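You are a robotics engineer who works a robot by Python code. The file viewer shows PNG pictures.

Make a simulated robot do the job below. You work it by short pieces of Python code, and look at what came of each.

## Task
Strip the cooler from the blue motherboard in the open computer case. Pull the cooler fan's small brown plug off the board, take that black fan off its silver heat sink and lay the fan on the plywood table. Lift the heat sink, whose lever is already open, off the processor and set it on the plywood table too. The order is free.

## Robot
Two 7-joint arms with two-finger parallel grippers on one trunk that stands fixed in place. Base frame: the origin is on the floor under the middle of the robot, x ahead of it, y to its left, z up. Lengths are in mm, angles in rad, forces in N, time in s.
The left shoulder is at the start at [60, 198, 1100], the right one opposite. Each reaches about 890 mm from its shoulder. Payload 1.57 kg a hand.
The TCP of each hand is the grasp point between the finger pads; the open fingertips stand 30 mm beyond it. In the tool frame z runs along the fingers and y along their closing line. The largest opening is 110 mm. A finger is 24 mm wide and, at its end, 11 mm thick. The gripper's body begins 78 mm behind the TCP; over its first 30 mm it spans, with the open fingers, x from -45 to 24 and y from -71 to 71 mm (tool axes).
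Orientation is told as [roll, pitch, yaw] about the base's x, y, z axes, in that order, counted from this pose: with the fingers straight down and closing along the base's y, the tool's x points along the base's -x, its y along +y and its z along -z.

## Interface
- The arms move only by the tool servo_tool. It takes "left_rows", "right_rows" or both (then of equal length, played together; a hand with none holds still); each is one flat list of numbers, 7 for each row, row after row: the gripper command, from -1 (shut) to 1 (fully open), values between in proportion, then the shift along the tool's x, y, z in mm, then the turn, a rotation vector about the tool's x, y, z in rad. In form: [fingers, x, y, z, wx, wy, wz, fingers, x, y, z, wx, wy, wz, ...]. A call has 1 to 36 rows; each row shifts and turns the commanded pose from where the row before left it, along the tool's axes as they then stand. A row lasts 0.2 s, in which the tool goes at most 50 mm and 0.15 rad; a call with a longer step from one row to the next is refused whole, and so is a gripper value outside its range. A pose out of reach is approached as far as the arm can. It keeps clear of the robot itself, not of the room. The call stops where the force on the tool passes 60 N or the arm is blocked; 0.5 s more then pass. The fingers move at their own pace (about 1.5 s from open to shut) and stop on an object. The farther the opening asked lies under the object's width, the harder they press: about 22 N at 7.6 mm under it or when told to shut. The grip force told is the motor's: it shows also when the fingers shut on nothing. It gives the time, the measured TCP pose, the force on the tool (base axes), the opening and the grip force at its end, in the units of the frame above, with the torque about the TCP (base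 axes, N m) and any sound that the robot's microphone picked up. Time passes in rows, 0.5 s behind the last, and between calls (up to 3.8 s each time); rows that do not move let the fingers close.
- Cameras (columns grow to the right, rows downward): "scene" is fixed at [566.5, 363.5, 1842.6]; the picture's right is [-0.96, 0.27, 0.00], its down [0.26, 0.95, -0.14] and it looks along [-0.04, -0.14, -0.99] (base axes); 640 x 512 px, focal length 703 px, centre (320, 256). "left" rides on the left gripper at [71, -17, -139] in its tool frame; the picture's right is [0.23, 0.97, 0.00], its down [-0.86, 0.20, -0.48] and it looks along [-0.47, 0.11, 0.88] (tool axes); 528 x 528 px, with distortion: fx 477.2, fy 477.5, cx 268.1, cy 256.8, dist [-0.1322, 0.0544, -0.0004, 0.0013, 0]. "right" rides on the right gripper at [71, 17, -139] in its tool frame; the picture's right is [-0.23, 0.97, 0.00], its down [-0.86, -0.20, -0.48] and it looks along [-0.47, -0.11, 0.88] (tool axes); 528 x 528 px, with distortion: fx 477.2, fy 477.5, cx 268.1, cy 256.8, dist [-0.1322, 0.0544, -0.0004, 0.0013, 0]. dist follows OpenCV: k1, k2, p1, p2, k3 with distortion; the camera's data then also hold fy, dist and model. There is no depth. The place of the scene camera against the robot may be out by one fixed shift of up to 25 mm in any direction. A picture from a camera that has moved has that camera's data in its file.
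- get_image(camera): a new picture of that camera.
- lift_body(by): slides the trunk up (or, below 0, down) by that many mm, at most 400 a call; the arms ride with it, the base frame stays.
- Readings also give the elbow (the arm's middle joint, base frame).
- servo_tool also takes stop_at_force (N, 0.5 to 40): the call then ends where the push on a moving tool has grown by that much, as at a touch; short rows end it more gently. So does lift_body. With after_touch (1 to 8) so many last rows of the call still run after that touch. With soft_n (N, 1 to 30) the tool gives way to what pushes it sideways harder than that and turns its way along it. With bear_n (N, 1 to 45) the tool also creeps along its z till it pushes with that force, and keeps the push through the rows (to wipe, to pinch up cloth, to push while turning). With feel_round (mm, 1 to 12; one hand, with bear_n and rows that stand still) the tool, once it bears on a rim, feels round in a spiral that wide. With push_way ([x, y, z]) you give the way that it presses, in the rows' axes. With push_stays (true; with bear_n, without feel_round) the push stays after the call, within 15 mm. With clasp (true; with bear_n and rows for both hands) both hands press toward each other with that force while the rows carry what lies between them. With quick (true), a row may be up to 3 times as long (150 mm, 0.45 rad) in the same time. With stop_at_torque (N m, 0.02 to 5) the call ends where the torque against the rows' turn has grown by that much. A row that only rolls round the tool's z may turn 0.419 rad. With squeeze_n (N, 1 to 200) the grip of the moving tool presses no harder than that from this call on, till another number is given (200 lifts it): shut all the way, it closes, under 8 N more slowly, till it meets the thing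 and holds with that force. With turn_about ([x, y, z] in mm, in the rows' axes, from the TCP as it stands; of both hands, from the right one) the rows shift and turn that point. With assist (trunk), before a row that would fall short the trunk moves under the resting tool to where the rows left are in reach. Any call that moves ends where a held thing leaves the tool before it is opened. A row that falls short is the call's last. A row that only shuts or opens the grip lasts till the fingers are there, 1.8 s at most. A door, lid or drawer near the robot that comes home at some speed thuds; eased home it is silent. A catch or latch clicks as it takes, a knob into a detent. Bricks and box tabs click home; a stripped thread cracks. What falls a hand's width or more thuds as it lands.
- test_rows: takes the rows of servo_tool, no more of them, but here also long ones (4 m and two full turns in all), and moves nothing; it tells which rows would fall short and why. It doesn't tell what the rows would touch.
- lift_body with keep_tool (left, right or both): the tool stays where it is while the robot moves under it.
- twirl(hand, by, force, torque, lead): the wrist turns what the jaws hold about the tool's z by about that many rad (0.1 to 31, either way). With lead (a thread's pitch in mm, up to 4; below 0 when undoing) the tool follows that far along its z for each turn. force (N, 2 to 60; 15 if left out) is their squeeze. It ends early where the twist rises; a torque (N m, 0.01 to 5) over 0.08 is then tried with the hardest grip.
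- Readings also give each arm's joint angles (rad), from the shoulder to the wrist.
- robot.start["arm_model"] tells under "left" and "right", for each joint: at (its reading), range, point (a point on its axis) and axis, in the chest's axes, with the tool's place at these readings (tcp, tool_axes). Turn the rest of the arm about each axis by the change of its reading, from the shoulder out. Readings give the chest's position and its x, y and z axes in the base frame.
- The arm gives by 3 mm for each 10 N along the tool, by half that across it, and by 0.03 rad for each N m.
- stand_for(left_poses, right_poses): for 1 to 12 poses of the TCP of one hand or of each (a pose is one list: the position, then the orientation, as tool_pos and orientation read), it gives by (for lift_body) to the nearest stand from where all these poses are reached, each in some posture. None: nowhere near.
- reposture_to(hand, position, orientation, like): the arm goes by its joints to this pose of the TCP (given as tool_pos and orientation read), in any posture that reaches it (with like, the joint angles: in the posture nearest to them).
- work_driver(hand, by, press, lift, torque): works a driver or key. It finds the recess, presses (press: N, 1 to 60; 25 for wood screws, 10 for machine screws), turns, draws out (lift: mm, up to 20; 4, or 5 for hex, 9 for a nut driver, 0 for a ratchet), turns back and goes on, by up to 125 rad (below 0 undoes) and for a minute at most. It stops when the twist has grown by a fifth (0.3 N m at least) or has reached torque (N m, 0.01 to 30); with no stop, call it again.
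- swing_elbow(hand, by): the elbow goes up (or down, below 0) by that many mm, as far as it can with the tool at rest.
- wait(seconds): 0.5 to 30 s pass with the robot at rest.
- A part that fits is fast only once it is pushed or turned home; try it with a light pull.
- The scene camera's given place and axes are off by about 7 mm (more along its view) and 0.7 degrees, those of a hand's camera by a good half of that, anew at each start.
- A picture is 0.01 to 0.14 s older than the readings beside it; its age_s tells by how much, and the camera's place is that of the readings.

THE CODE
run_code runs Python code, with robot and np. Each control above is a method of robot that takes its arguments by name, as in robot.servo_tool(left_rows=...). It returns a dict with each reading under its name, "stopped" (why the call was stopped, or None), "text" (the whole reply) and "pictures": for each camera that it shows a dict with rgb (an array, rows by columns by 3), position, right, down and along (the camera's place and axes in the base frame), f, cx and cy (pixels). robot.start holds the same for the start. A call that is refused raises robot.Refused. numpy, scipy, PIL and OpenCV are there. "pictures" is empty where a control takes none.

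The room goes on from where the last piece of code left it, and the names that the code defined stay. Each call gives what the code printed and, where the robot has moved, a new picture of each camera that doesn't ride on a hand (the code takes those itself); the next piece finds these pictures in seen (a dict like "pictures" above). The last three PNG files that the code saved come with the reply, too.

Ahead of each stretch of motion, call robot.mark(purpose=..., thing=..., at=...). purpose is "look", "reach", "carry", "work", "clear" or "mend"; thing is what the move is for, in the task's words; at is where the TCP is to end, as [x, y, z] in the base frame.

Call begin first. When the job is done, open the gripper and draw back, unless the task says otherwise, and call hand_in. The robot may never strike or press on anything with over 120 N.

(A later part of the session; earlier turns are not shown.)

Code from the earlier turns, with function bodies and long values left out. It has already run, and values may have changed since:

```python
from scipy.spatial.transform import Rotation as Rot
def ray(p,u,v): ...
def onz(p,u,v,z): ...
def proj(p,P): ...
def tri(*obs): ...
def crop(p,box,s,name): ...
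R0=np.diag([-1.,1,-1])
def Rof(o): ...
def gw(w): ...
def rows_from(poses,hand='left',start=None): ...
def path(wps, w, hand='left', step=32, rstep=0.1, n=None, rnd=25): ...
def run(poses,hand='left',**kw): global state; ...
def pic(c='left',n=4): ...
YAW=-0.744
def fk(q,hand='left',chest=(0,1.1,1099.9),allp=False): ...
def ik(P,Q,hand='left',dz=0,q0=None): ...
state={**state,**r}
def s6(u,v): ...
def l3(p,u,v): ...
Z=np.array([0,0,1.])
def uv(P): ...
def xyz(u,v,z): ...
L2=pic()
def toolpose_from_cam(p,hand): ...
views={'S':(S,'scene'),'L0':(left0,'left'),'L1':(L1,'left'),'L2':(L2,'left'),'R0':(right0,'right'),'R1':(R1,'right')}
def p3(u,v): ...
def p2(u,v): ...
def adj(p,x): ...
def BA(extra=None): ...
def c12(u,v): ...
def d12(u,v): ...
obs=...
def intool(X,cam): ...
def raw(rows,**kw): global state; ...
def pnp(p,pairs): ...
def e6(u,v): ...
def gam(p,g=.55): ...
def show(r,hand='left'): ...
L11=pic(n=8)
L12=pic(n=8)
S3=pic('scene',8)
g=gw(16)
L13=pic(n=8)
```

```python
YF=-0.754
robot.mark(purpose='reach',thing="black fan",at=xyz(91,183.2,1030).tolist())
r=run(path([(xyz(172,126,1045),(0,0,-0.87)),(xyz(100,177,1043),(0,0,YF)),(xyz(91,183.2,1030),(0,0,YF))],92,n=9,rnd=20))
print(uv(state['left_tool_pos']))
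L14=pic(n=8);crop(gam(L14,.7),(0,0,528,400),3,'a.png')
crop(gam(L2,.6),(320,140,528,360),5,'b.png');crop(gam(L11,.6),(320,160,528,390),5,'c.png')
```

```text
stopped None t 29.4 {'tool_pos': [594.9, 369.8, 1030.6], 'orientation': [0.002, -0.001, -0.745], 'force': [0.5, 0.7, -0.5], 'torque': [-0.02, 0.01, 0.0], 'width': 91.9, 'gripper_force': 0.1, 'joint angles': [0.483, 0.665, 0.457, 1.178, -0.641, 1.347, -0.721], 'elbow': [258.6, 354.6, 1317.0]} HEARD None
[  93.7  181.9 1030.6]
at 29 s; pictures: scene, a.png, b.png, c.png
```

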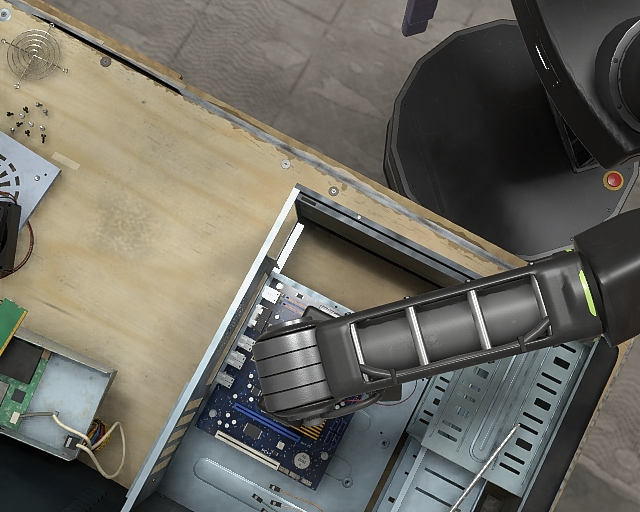

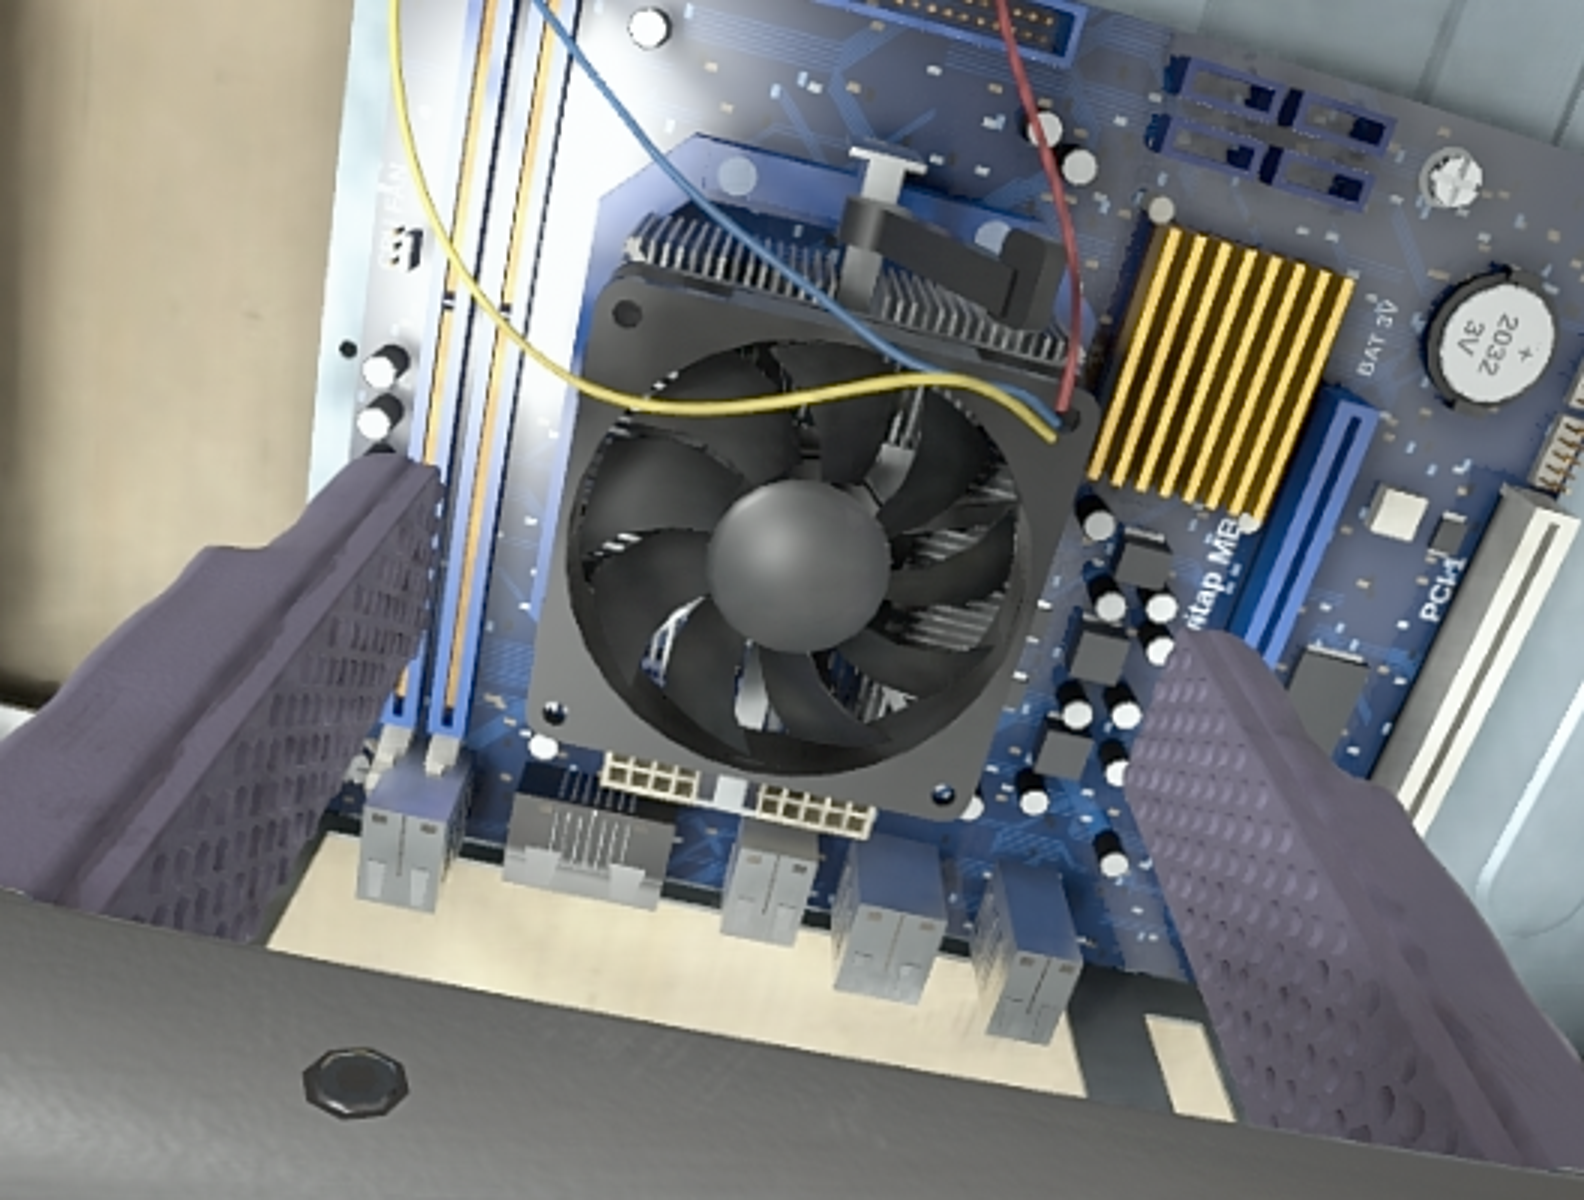

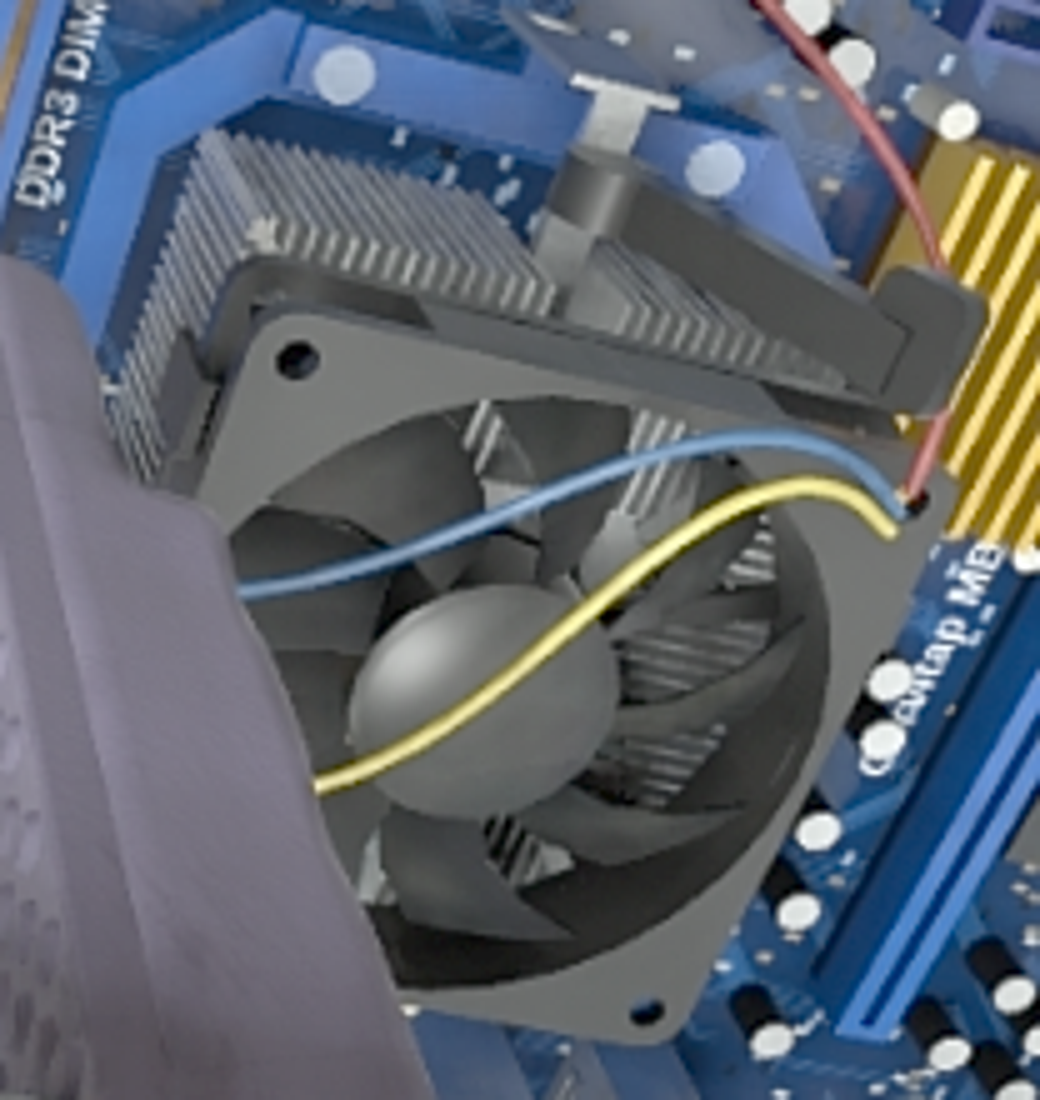

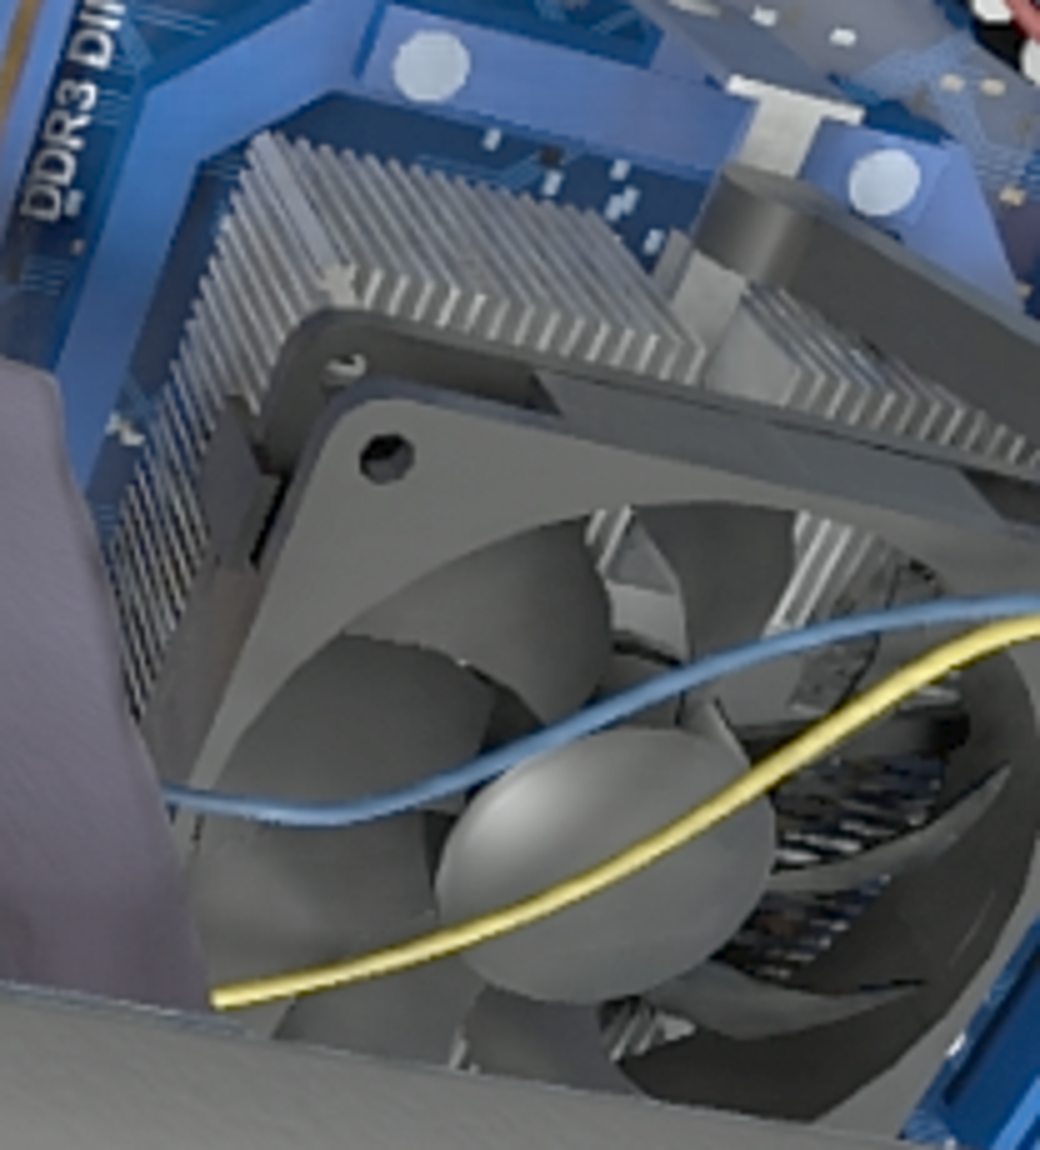

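```python
views['L14']=(L14,'left');views['L11']=(L11,'left');views['L13']=(L13,'left')
for k,a in {'hole1':(348,349),'cap1':(381,370),'cap2':(374,422),'cap4':(648,27),'key1':(448,302),'key2':(505,310),'fanA':(626,313),'fanB':(1068,419),'fanC':(944,794),'pin1':(737,176),'cap6':(1160,210),'smd6':(934,70),'clip':(887,161)}.items(): obs.append((k,'L14',p3(*a)))
for k,a in {'hole2':(832,138),'cap4':(1136,357),'fanA':(1191,755),'pin1':(1218,520),'pin2':(1491,589),'smd6':(1430,396),'smd3':(868,461),'ramend2':(1039,282)}.items(): obs.append((k,'L11',p3(*a)))
for k,a in {'boss':(921,415),'cap1':(733,966),'cap2':(730,1003),'cap6':(1415,760),'pin2':(1272,810)}.items(): obs.append((k,'L13',p3(*a)))
def b5(u,v): return (320+u/5-.5,140+v/5-.5)
def c5_(u,v): return (320+u/5-.5,160+v/5-.5)
obs+=[('sinktop','L2',b5(263,234)),('sinktop','L11',c5_(338,281)),('sinktop','L14',p3(633,247))]
obs+=[('levertip','L2',b5(935,412)),('levertip','L14',p3(1040,326))]
M,t,D,P,C=BA()
for k in P: print(k,uv(P[k]))
print(M)
st=P['sinktop']
for z in (925,930,935): print('sink bottom',uv(onz(C['L11'],*c5_(262,138),z)))
for z in (955,958,961,964): print('lower hole',uv(onz(C['L11'],*c5_(345,366),z)),'tab',uv(onz(C['L11'],*c5_(228,397),z-8)))
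hs=[onz(C['L14'],*p3(*a),P['fanA'][2]) for a in [(626,313),(1068,419),(944,794),(554,713)]];FC=np.mean(hs,0);print([uv(h) for h in hs],uv(FC),intool(FC,C['L14']),[intool(h,C['L14']) for h in hs])
print('yellow',[uv(onz(C['L14'],*p3(560,372),z)) for z in (975,985,995)])
print('table',[uv(onz(C['S'],*p2(*a),904)) for a in [(120,342),(160,330),(232,740),(68,480),(55,622),(400,215),(590,320),(250,900)]])
print('rim',[uv(onz(C['S'],*p2(*a),1072)) for a in [(590,372),(600,380),(375,765),(388,770),(250,1015),(985,597),(845,888)]])
```

```text
cost 53.5427640543921 380 3.853403283254693
boss [198.9 134.3 912.5]
cap1 [ 94.8 109.6 928.8]
cap2 [ 85.8 109.5 928.9]
cap3 [ 76.7 109.5 928.8]
cap4 [156.5 144.  928.5]
cap5 [ 30.2 147.1 928.4]
cap6 [148.7 229.2 927.2]
chip [ 43.8 109.4 922. ]
clip [147.3 182.8 948.8]
fanA [123.2 151.9 974.7]
fanB [122.7 213.5 974.8]
fanC [ 61.6 212.7 974.6]
hole1 [ 92.6  98.9 910.3]
hole2 [173.   99.3 910.3]
hole3 [218.4 217.7 910.3]
key1 [108.2 119.3 925.8]
key2 [108.4 128.5 925.8]
levertip [135.8 203.4 986.8]
pin1 [138.2 161.9 929.9]
pin2 [138.  204.1 929.9]
pl1 [118.1 105.4 931.6]
pl2 [110.2 105.7 931.6]
ramend1 [162.3 119.5 925.8]
ramend2 [162.5 129.2 925.8]
rivet [  74.2    9.3 1072.9]
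rivet2 [ 294.2   11.6 1072.9]
screw [166.6 110.1 921.6]
screw2 [ 14.9 109.6 921.7]
screw3 [ 13.2 294.2 921.6]
sinktop [128.9 150.1 959. ]
smd1 [108.  114.6 919.8]
smd2 [ 95.8 115.  919.8]
smd3 [132.4 114.3 919.8]
smd4 [152.6 154.2 919.8]
smd5 [165.5 140.1 919.8]
smd6 [160.2 188.9 919.8]
tab [112.8 112.1 923. ]
tscrew [-57.  -45.6 903.8]
{'scene': array([-3.056,  6.004, -0.578, -0.001, -0.006,  0.006]), 'left': array([ 0.986, -0.821,  1.898, -0.007,  0.   ,  0.001]), 'right': array([-0.201,  0.454,  0.14 , -0.002, -0.001, -0.   ])}
sink bottom [127.5 151.7 925. ]
sink bottom [129.1 150.1 930. ]
sink bottom [130.7 148.6 935. ]
lower hole [120.9 154.4 955. ] tab [112.9 149.2 947. ]
lower hole [122.2 153.2 958. ] tab [114.2 148.2 950. ]
lower hole [123.4 152.1 961. ] tab [115.5 147.2 953. ]
lower hole [124.6 150.9 964. ] tab [116.9 146.2 956. ]
[array([123.1, 151.9, 974.7]), array([122.7, 213.4, 974.7]), array([ 61.6, 212.8, 974.7]), array([ 62. , 151.4, 974.7])] [ 92.4 182.4 974.7] [-1.414 -0.218 56.194] [array([ 29.353, -30.692,  55.942]), array([28.903, 30.779, 56.153]), array([-32.148,  30.205,  56.446]), array([-31.765, -31.166,  56.235])]
yellow [array([113.5, 144.6, 975. ]), array([116.2, 145.7, 985. ]), array([118.9, 146.8, 995. ])]
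table [array([-329.4,  103. ,  904. ]), array([-309. ,   83.1,  904. ]), array([-128.5,  304. ,  904. ]), array([-313. ,  202.4,  904. ]), array([-272.3,  289.6,  904. ]), array([-200.4,  -63.9,  904. ]), array([-48. , -56.5, 904. ]), array([-67.9, 388.3, 904. ])]
rim [array([  -5.9,    9.9, 1072. ]), array([   1.2,   11.4, 1072. ]), array([ -10.2,  255.7, 1072. ]), array([  -2.7,  254.9, 1072. ]), array([  -7.2,  399.8, 1072. ]), array([ 245. ,   24.7, 1072. ]), array([ 243.9,  199.2, 1072. ])]
at 29 s; pictures: none, as the robot has not moved
```

```python
def Rt(yaw,tilt=0,side=0): return Rof((0,0,yaw))@Rot.from_rotvec([0,-tilt,0]).as_matrix()@Rot.from_rotvec([-side,0,0]).as_matrix()
def rpy(R): return Rot.from_matrix(R@R0).as_euler('xyz')
def tp(u,v,z,yaw,tilt=0,side=0):
    R=Rt(yaw,tilt,side);return (xyz(u,v,z)-30*R[:,2],rpy(R))
q0=state['left_joint angles']
for a in [(89,182.4,964,YF,.26),(89,182.4,1060,YF,.26),(89,182.4,1110,YF,.26),(80,130,1150,YF,.26),(80,110,1180,YF,.26,.1),(0,80,1180,YF,.3,.1),(-100,50,1170,YF,.3,.1),(-160,30,1150,YF,.3,.1),(-200,25,1100,YF,.3,.05),(-205,25,1000,YF,.26),(-205,25,915,YF,.26),(-220,25,915,YF,.26),(-220,40,915,YF,.26),(-100,90,915,.3),(-100,90,1000,.3)]:
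    p,o=tp(*a);q,e=ik(p,Rof(o),dz=40,q0=q0);print(a,q,round(e,1))
```

```text
(89, 182.4, 964, -0.754, 0.26) [ 0.71   0.612  0.549  1.385 -0.486  1.029 -0.853] 0.0
(89, 182.4, 1060, -0.754, 0.26) [ 0.651  0.522  0.57   1.245 -0.427  1.247 -0.864] 0.0
(89, 182.4, 1110, -0.754, 0.26) [ 0.604  0.508  0.578  1.123 -0.42   1.38  -0.863] 0.0
(80, 130, 1150, -0.754, 0.26) [ 0.566  0.356  0.582  1.264 -0.359  1.386 -0.786] 0.0
(80, 110, 1180, -0.754, 0.26, 0.1) [ 0.518  0.216  0.558  1.386 -0.364  1.322 -0.725] 0.0
(0, 80, 1180, -0.754, 0.3, 0.1) [ 0.374  0.341  0.617  1.325 -0.47   1.305 -0.525] 0.0
(-100, 50, 1170, -0.754, 0.3, 0.1) [ 0.105  0.594  0.58   1.084 -0.622  1.365 -0.352] 0.0
(-160, 30, 1150, -0.754, 0.3, 0.1) [-0.047  0.768  0.528  0.9   -0.676  1.384 -0.303] 0.0
(-200, 25, 1100, -0.754, 0.3, 0.05) [-0.094  0.945  0.499  0.738 -0.665  1.37  -0.335] 0.0
(-205, 25, 1000, -0.754, 0.26) [-0.028  1.052  0.479  0.819 -0.662  1.239 -0.34 ] 0.0
(-205, 25, 915, -0.754, 0.26) [ 0.027  1.125  0.446  0.928 -0.692  1.061 -0.316] 0.0
(-220, 25, 915, -0.754, 0.26) [-0.011  1.191  0.445  0.804 -0.688  1.107 -0.34 ] 0.0
(-220, 40, 915, -0.754, 0.26) [-0.011  1.232  0.447  0.708 -0.679  1.146 -0.391] 0.0
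(-100, 90, 915, 0.3) [ 0.039  1.099  0.26   0.821 -0.601  1.321  0.564] 0.0
(-100, 90, 1000, 0.3) [-0.269  1.027 -0.408  0.745 -0.003  1.414  0.346] 4.6
at 29 s; pictures: none, as the robot has not moved
```

```python
p,o=tp(89,181.9,965.2,YF,.26)
robot.mark(purpose='reach',thing="black fan",at=p.tolist())
ps=path([tp(87,181.9,990,YF,.26),(p,o)],88,n=9,step=12,rnd=8)
r=run(ps,stop_at_force=8)
def tip(): 
    R=Rof(state['left_orientation']);return uv(np.array(state['left_tool_pos'])+30*R[:,2])
print(tip())
L15=pic(n=8);crop(gam(L15,.7),(0,0,528,400),3,'a.png')
```

```text
stopped None t 31.8 {'tool_pos': [595.2, 373.8, 995.8], 'orientation': [0.002, -0.259, -0.76], 'force': [0.2, 0.1, 0.6], 'torque': [0.0, 0.0, 0.0], 'width': 88.0, 'gripper_force': 0.1, 'joint angles': [0.705, 0.599, 0.538, 1.391, -0.473, 1.028, -0.866], 'elbow': [227.2, 392.9, 1322.4]} HEARD None
[ 88.5 185.  966.8]
at 32 s; pictures: scene, a.png
```

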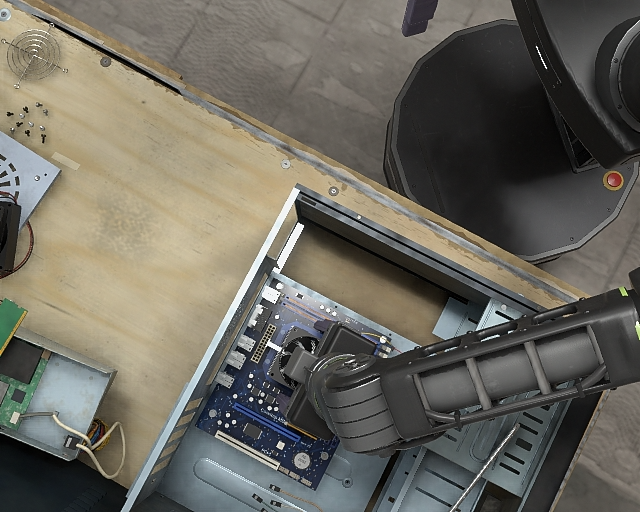

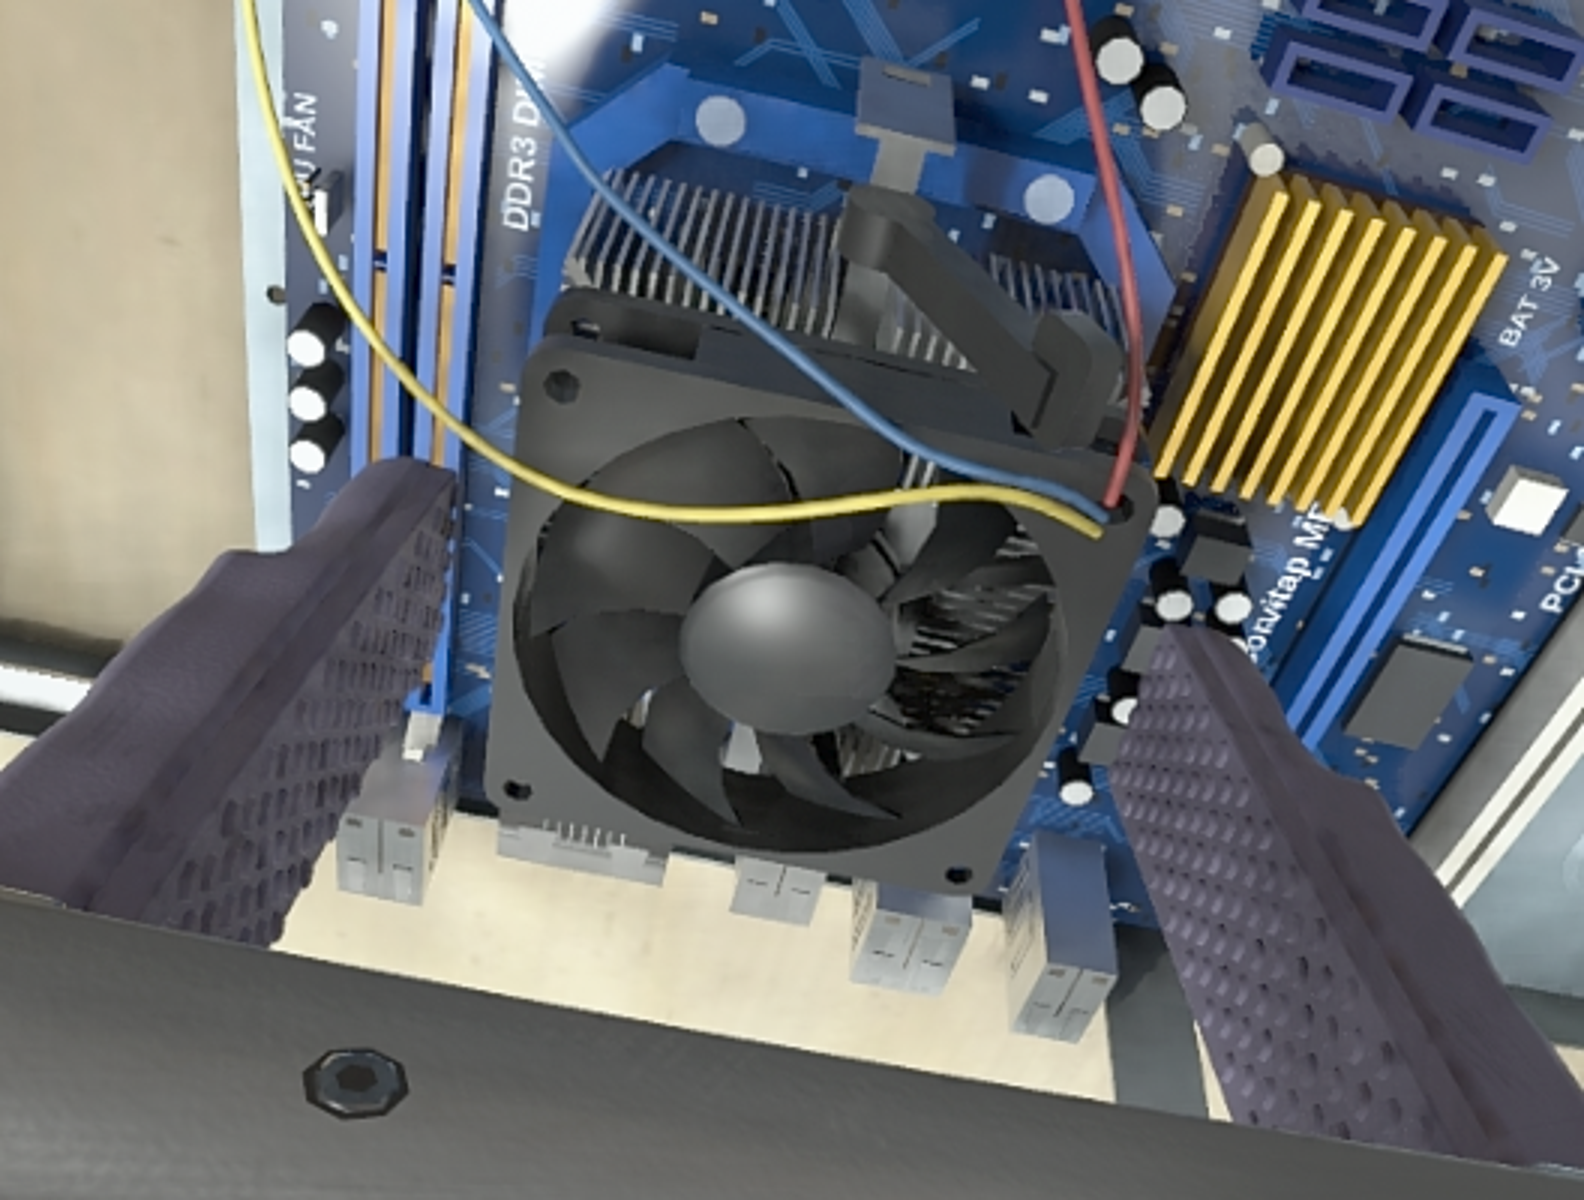

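```python
P['fanD']=hs[3]
c15=pnp(L15,[(k,p3(*a)) for k,a in {'fanA':(560,385),'fanB':(1116,512),'fanC':(958,875),'fanD':(517,789),'pin1':(720,120),'pin2':(1049,199),'cap1':(307,347),'cap2':(307,403),'cap3':(308,455),'cap6':(1266,158)}.items()])
a=intool(FC,c15);print(a,[intool(P['fan'+k],c15) for k in 'ABCD'])
up=Rof(state['left_orientation']).T@Z
depth=(a-[0,0,30])@up;print('tips below top',depth)
d=np.array([0,a[1],0])-up*np.clip(10-depth,-2,2.5);print(d)
g=gw(78)
r=raw([[g,*(d/2),0,0,0]]*2+[[-1,0,0,0,0,0,0]]*3)
L16=pic(n=8);crop(gam(L16,.7),(0,0,528,400),3,'a.png');print(tip())
```

```text
pnp [-0.547  1.306 -1.338 -0.001 -0.001 -0.001] 14.128606124537416
[ 0.385 -2.004 20.319] [array([ 29.676, -32.95 ,  12.432]), array([30.127, 28.647, 12.368]), array([-28.908,  28.827,  28.309]), array([-29.393, -32.499,  28.209])]
tips below top 9.255456172791794
[ 0.191 -2.006  0.72 ]
stopped None t 33.5 {'tool_pos': [593.7, 371.7, 992.8], 'orientation': [0.002, -0.259, -0.76], 'force': [2.3, 1.6, 0.5], 'mean force': [1.81, 1.84, 0.64], 'torque': [0.03, -0.05, 0.01], 'width': 69.1, 'gripper_force': 22.2, 'joint angles': [0.703, 0.595, 0.538, 1.4, -0.473, 1.023, -0.86], 'elbow': [223.1, 386.1, 1326.2]} HEARD None
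[ 95.9 182.5 992.8]
[ 88.2 182.4 963.8]
at 34 s; pictures: scene, a.png
```

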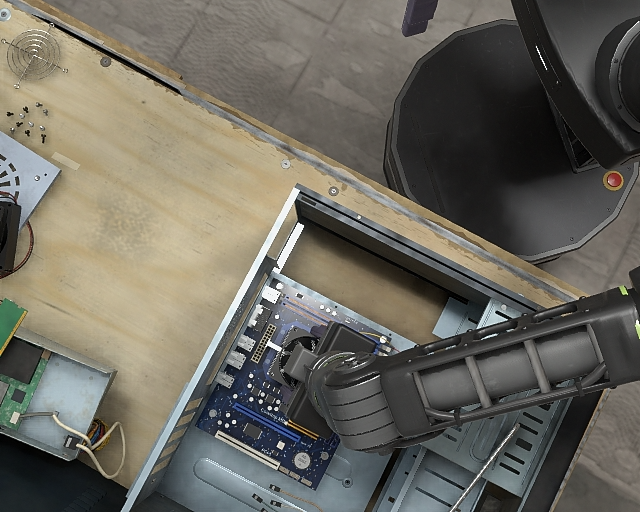

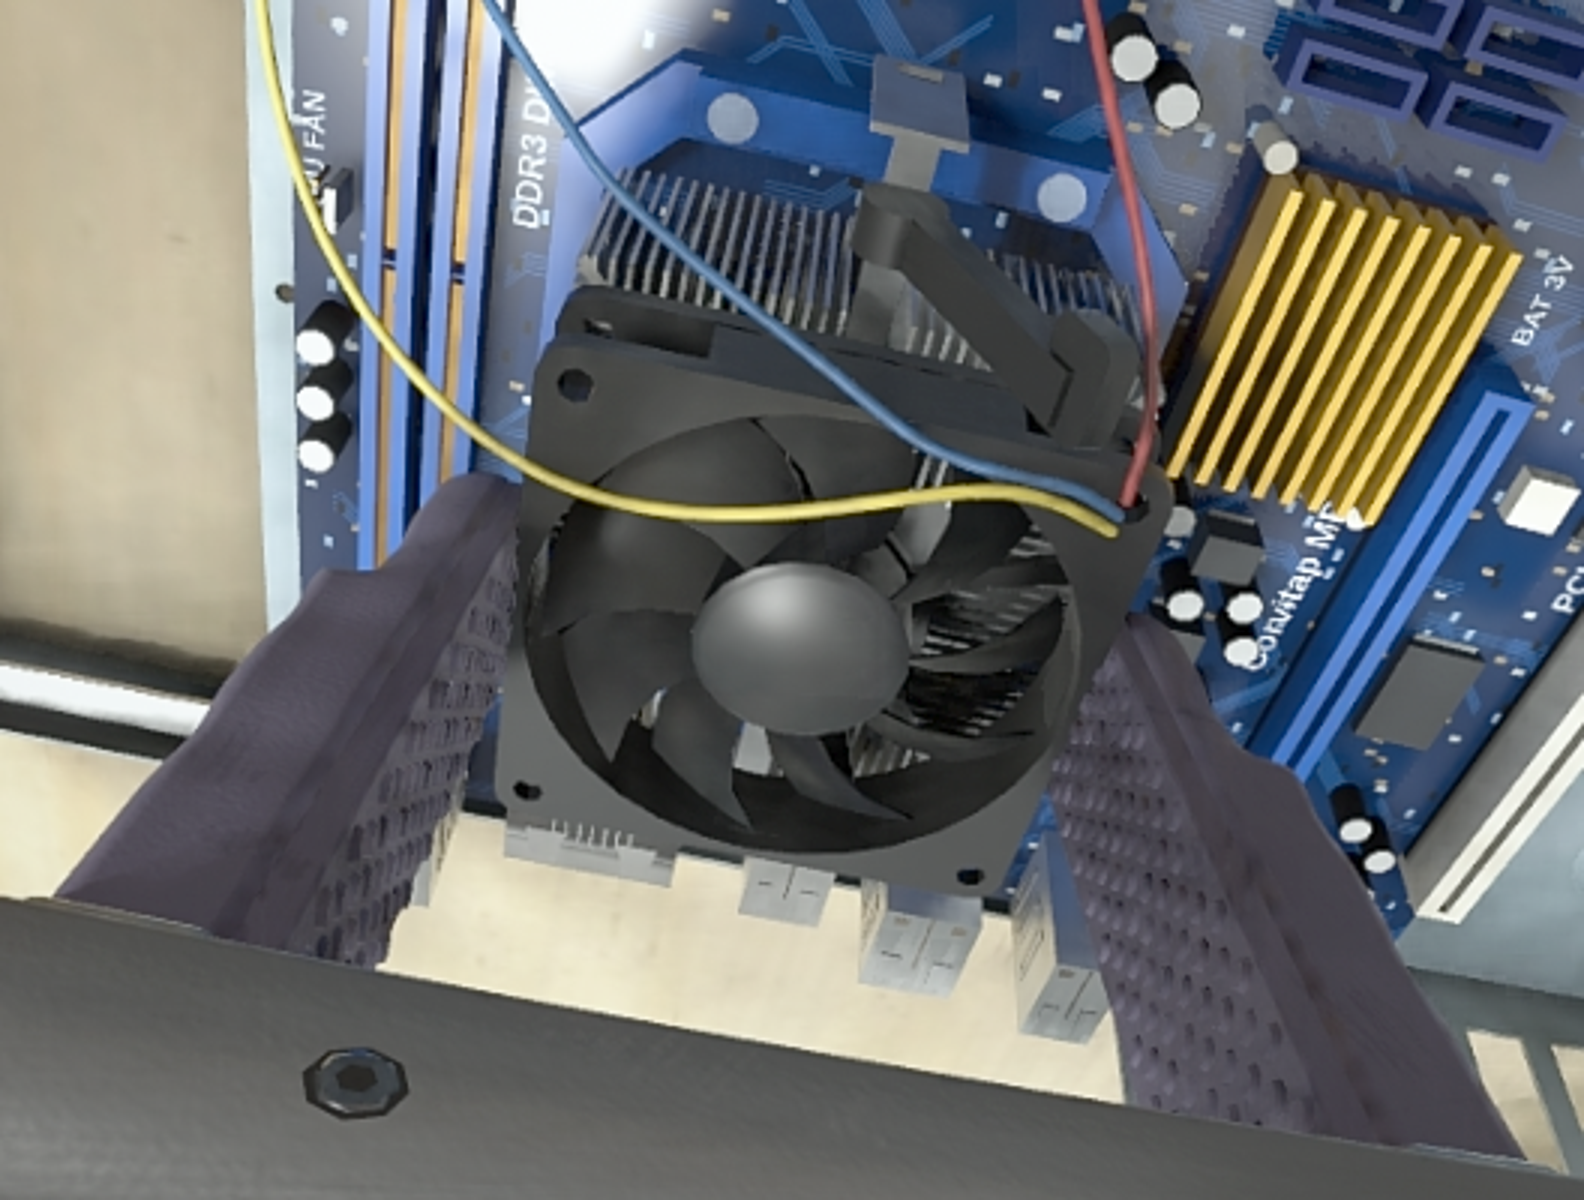

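```python
up=Rof(state['left_orientation']).T@Z
robot.mark(purpose='work',thing="black fan",at=(np.array(state['left_tool_pos'])+24*Z).tolist())
r=raw([[-1,*(up*d),0,0,0] for d in (2,3,3,4,4,4,4)],stop_at_force=30)
L17=pic(n=8);crop(gam(L17,.7),(0,0,528,400),3,'a.png');print(tip())
```

```text
stopped None t 35.3 {'tool_pos': [593.3, 370.1, 1018.0], 'orientation': [0.0, -0.259, -0.76], 'force': [0.6, -0.1, 0.4], 'torque': [0.01, -0.02, 0.02], 'width': 69.1, 'gripper_force': 21.6, 'joint angles': [0.691, 0.565, 0.546, 1.377, -0.454, 1.075, -0.86], 'elbow': [218.6, 380.4, 1332.6]} HEARD pop
[  95.1  181.  1018. ]
[ 87.4 180.9 989. ]
at 36 s; pictures: scene, a.png
```

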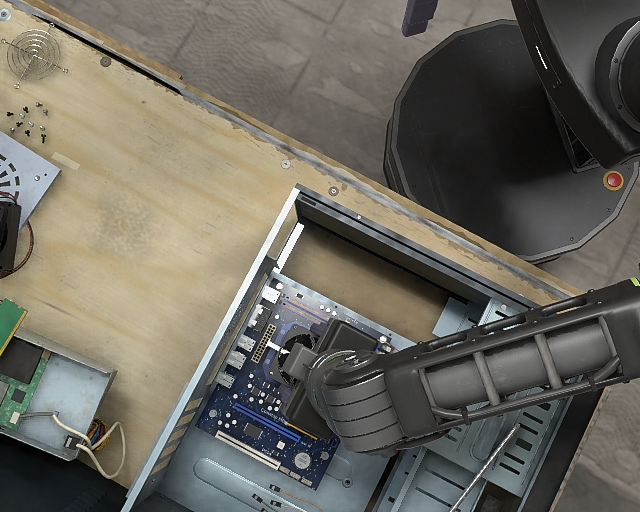

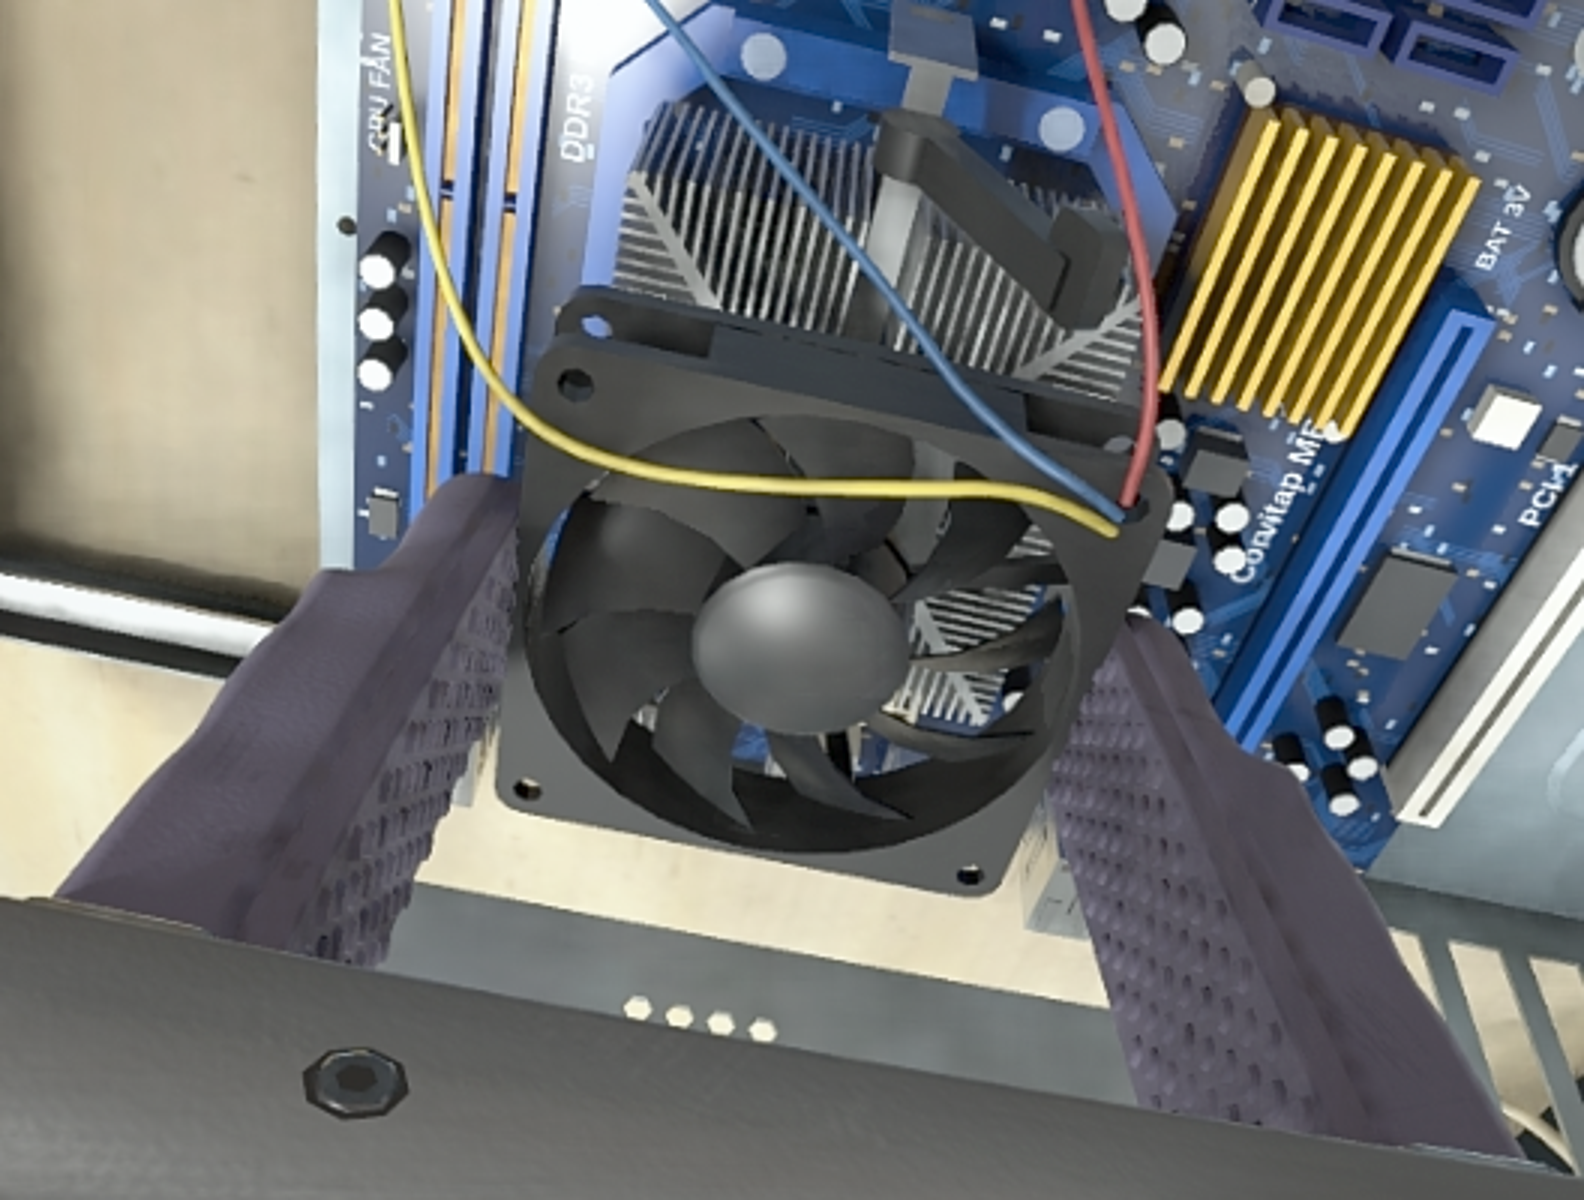

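```python
p,o=tp(78,125,1175,YF,.28,.08)
ps=path([tp(88,178,1075,YF,.26),(p,o)],0,n=12,rnd=40)
print(robot.test_rows(left_rows=rows_from(ps))['text'])
robot.mark(purpose='carry',thing="black fan",at=tp(-210,25,915,YF,.26)[0].tolist())
r=run(ps,stop_at_force=7);print(tip())
L18=pic(n=8);crop(gam(L18,.7),(0,0,528,400),3,'a.png')
```

```text
every row is in reach
stopped None t 43.9 {'tool_pos': [558.0, 321.7, 1204.8], 'orientation': [0.083, -0.28, -0.752], 'force': [-0.2, -0.4, 0.7], 'torque': [0.02, -0.03, 0.01], 'width': 69.1, 'gripper_force': 21.6, 'joint angles': [0.581, 0.246, 0.607, 1.347, -0.36, 1.328, -0.754], 'elbow': [159.1, 335.3, 1399.7]} HEARD None
[  80.   123.9 1176.1]
at 44 s; pictures: scene, a.png
```

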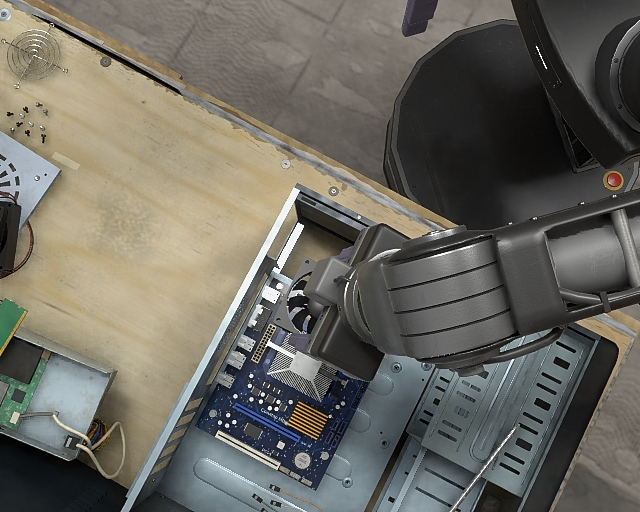

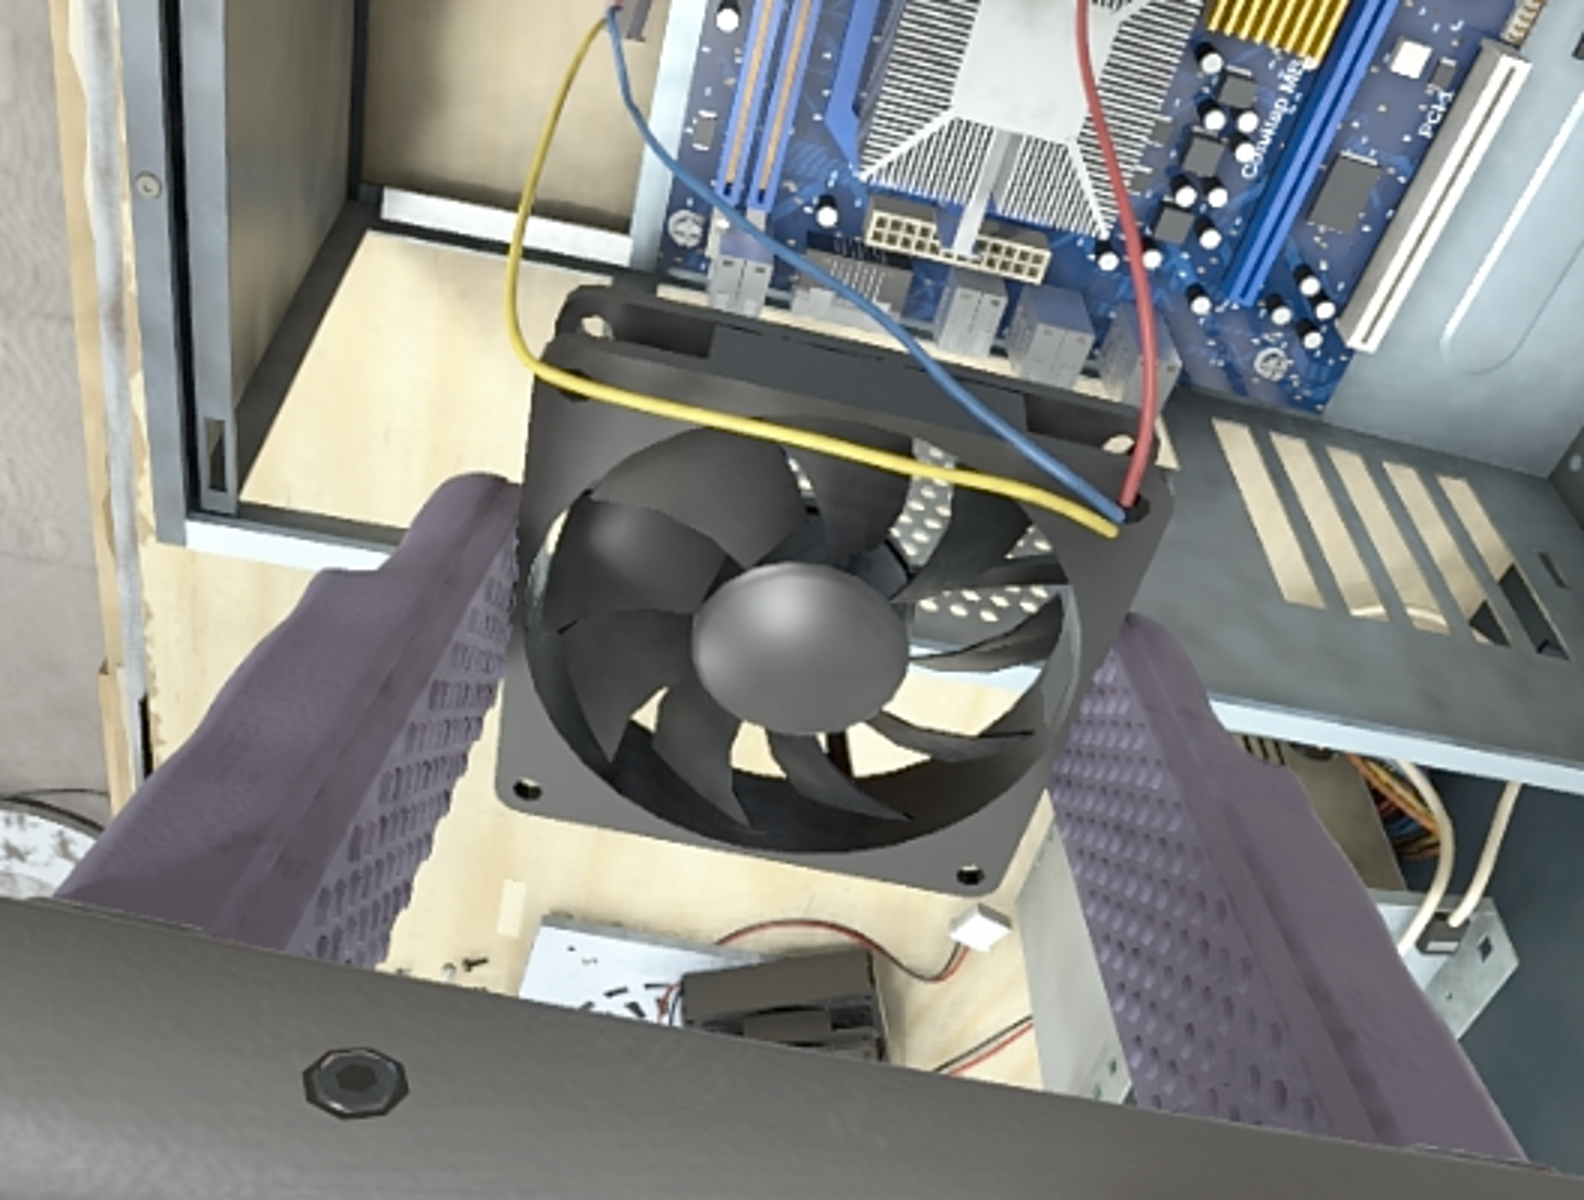

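```python
c18=adj(L18,M['left']);R=Rof(state['left_orientation']);T=np.array(state['left_tool_pos'])
ex=T+R@np.array([30,30.5,11.5]);print('exit',uv(ex))
o_,d_=ray(c18,*p3(615,15))
for s in range(180,300,15): X=o_+s*d_;print(uv(X),round(np.linalg.norm(X-ex)))
R2=pic('right');crop(R2,(0,0,528,528),2,'b.png')
q0=state['left_joint angles']
for a in [(40,110,1215,YF,.3,.2),(0,100,1215,YF,.3,.2),(-60,80,1215,YF,.33,.2),(-120,70,1210,YF,.38,.2),(-160,60,1200,YF,.4,.2),(-200,50,1160,YF,.38,.15),(-205,40,1100,YF,.3,.08),(-205,35,1030,YF,.26,0)]:
    p,o=tp(*a);q,e=ik(p,Rof(o),dz=40,q0=q0);print(a,q,round(e,1),[uv(p+Rof(o)@R.T@(o_+s*d_-T)) for s in (240,265)])
```

```text
exit [ 114.4  153.1 1187.9]
[ 141.7   88.5 1143.5] 83
[ 137.1   87.9 1129.2] 91
[ 132.5   87.4 1114.9] 100
[ 127.9   86.8 1100.7] 110
[ 123.3   86.3 1086.4] 122
[ 118.8   85.7 1072.1] 134
[ 114.2   85.1 1057.8] 147
[ 109.6   84.6 1043.6] 160
(40, 110, 1215, -0.754, 0.3, 0.2) [ 0.449  0.247  0.633  1.322 -0.485  1.312 -0.588] 0.0 [array([  80.3,   81.3, 1120.7]), array([  72.2,   83.3, 1097.2])]
(0, 100, 1215, -0.754, 0.3, 0.2) [ 0.326  0.341  0.618  1.242 -0.562  1.344 -0.498] 0.0 [array([  40.3,   71.3, 1120.7]), array([  32.2,   73.3, 1097.2])]
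(-60, 80, 1215, -0.754, 0.33, 0.2) [ 0.166  0.459  0.583  1.136 -0.627  1.351 -0.395] 0.0 [array([ -22.5,   51.3, 1119.6]), array([ -31.3,   53.3, 1096.3])]
(-120, 70, 1210, -0.754, 0.38, 0.2) [ 0.031  0.593  0.531  0.993 -0.661  1.33  -0.344] 0.0 [array([ -87.3,   41.3, 1112.8]), array([ -97.3,   43.2, 1090. ])]
(-160, 60, 1200, -0.754, 0.4, 0.2) [-0.06   0.695  0.489  0.884 -0.681  1.321 -0.318] 0.0 [array([-129.3,   31.2, 1102.2]), array([-139.7,   33.2, 1079.6])]
(-200, 50, 1160, -0.754, 0.38, 0.15) [-0.138  0.872  0.438  0.694 -0.658  1.35  -0.351] 0.0 [array([-166.7,   17.4, 1064.3]), array([-176.7,   18.1, 1041.4])]
(-205, 40, 1100, -0.754, 0.3, 0.08) [-0.137  0.985  0.418  0.639 -0.632  1.381 -0.379] 0.0 [array([-163.4,    2.2, 1009.6]), array([-171.5,    1.2,  986. ])]
(-205, 35, 1030, -0.754, 0.26, 0) [-0.082  1.067  0.419  0.674 -0.594  1.331 -0.405] 0.0 [array([-158.9,   -8.6,  944.5]), array([-166. ,  -11.6,  920.7])]
at 44 s; pictures: b.png
```

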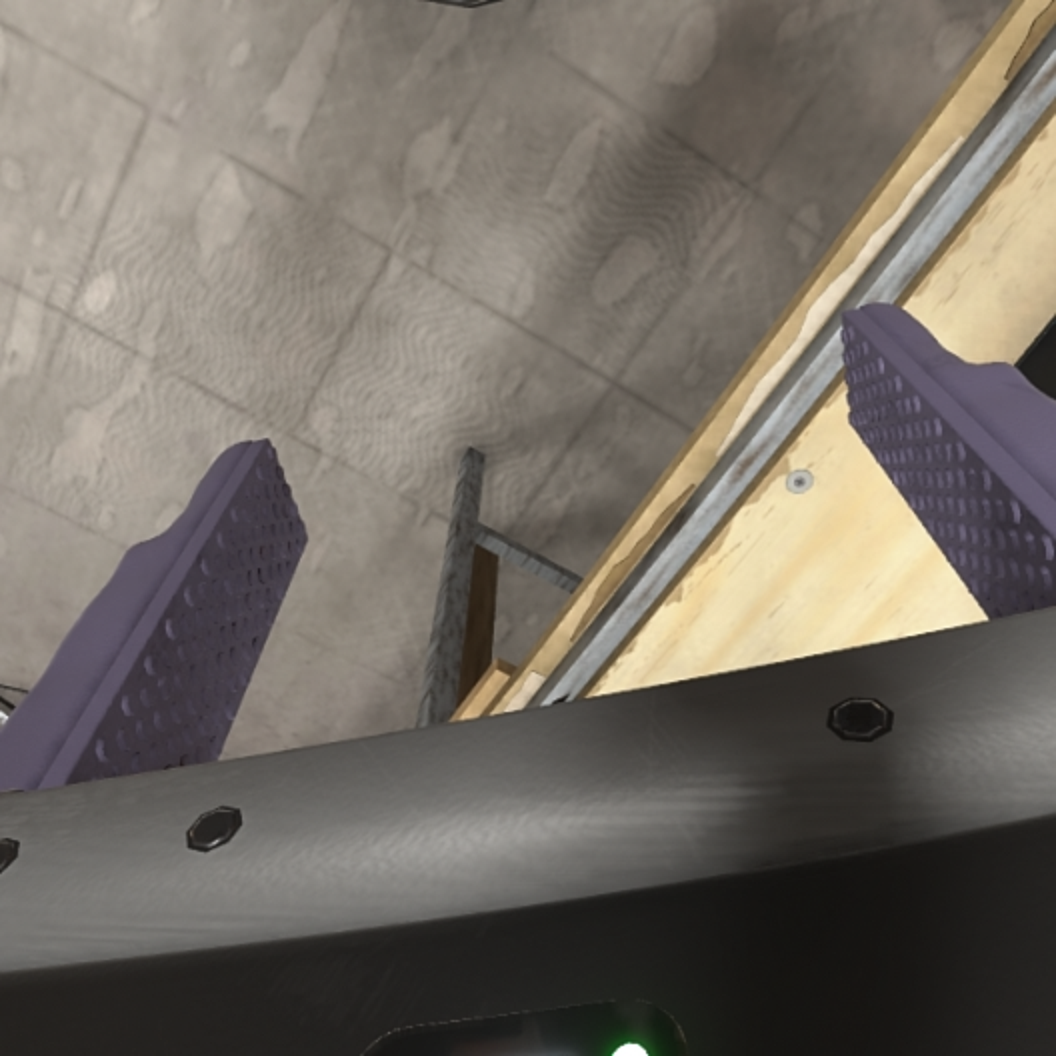

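```python
ps=path([tp(35,108,1222,YF,.32,.22),tp(-110,72,1220,YF,.38,.22),tp(-170,45,1170,YF,.36,.15),tp(-182,20,1080,YF,.28,.04),tp(-185,15,1010,YF,.26,0),tp(-213,38,945,YF,.26,0)],0,step=26,rnd=35)
tt=robot.test_rows(left_rows=rows_from(ps))['text'];print(len(ps),tt)
if tt.startswith('every'):
    r=run(ps);print(tip())
L19=pic(n=8);crop(L19,(0,0,528,400),3,'a.png')
```

```text
23 every row is in reach
stopped None t 49.2 {'tool_pos': [719.4, 60.0, 972.3], 'orientation': [0.002, -0.262, -0.759], 'force': [-0.3, 0.0, -0.7], 'torque': [-0.01, -0.02, -0.01], 'width': 69.1, 'gripper_force': 21.8, 'joint angles': [0.016, 1.157, 0.518, 0.789, -0.735, 1.171, -0.353], 'elbow': [355.3, 219.9, 1237.2]} HEARD None
[-215.4   38.2  943.3]
at 50 s; pictures: scene, a.png
```

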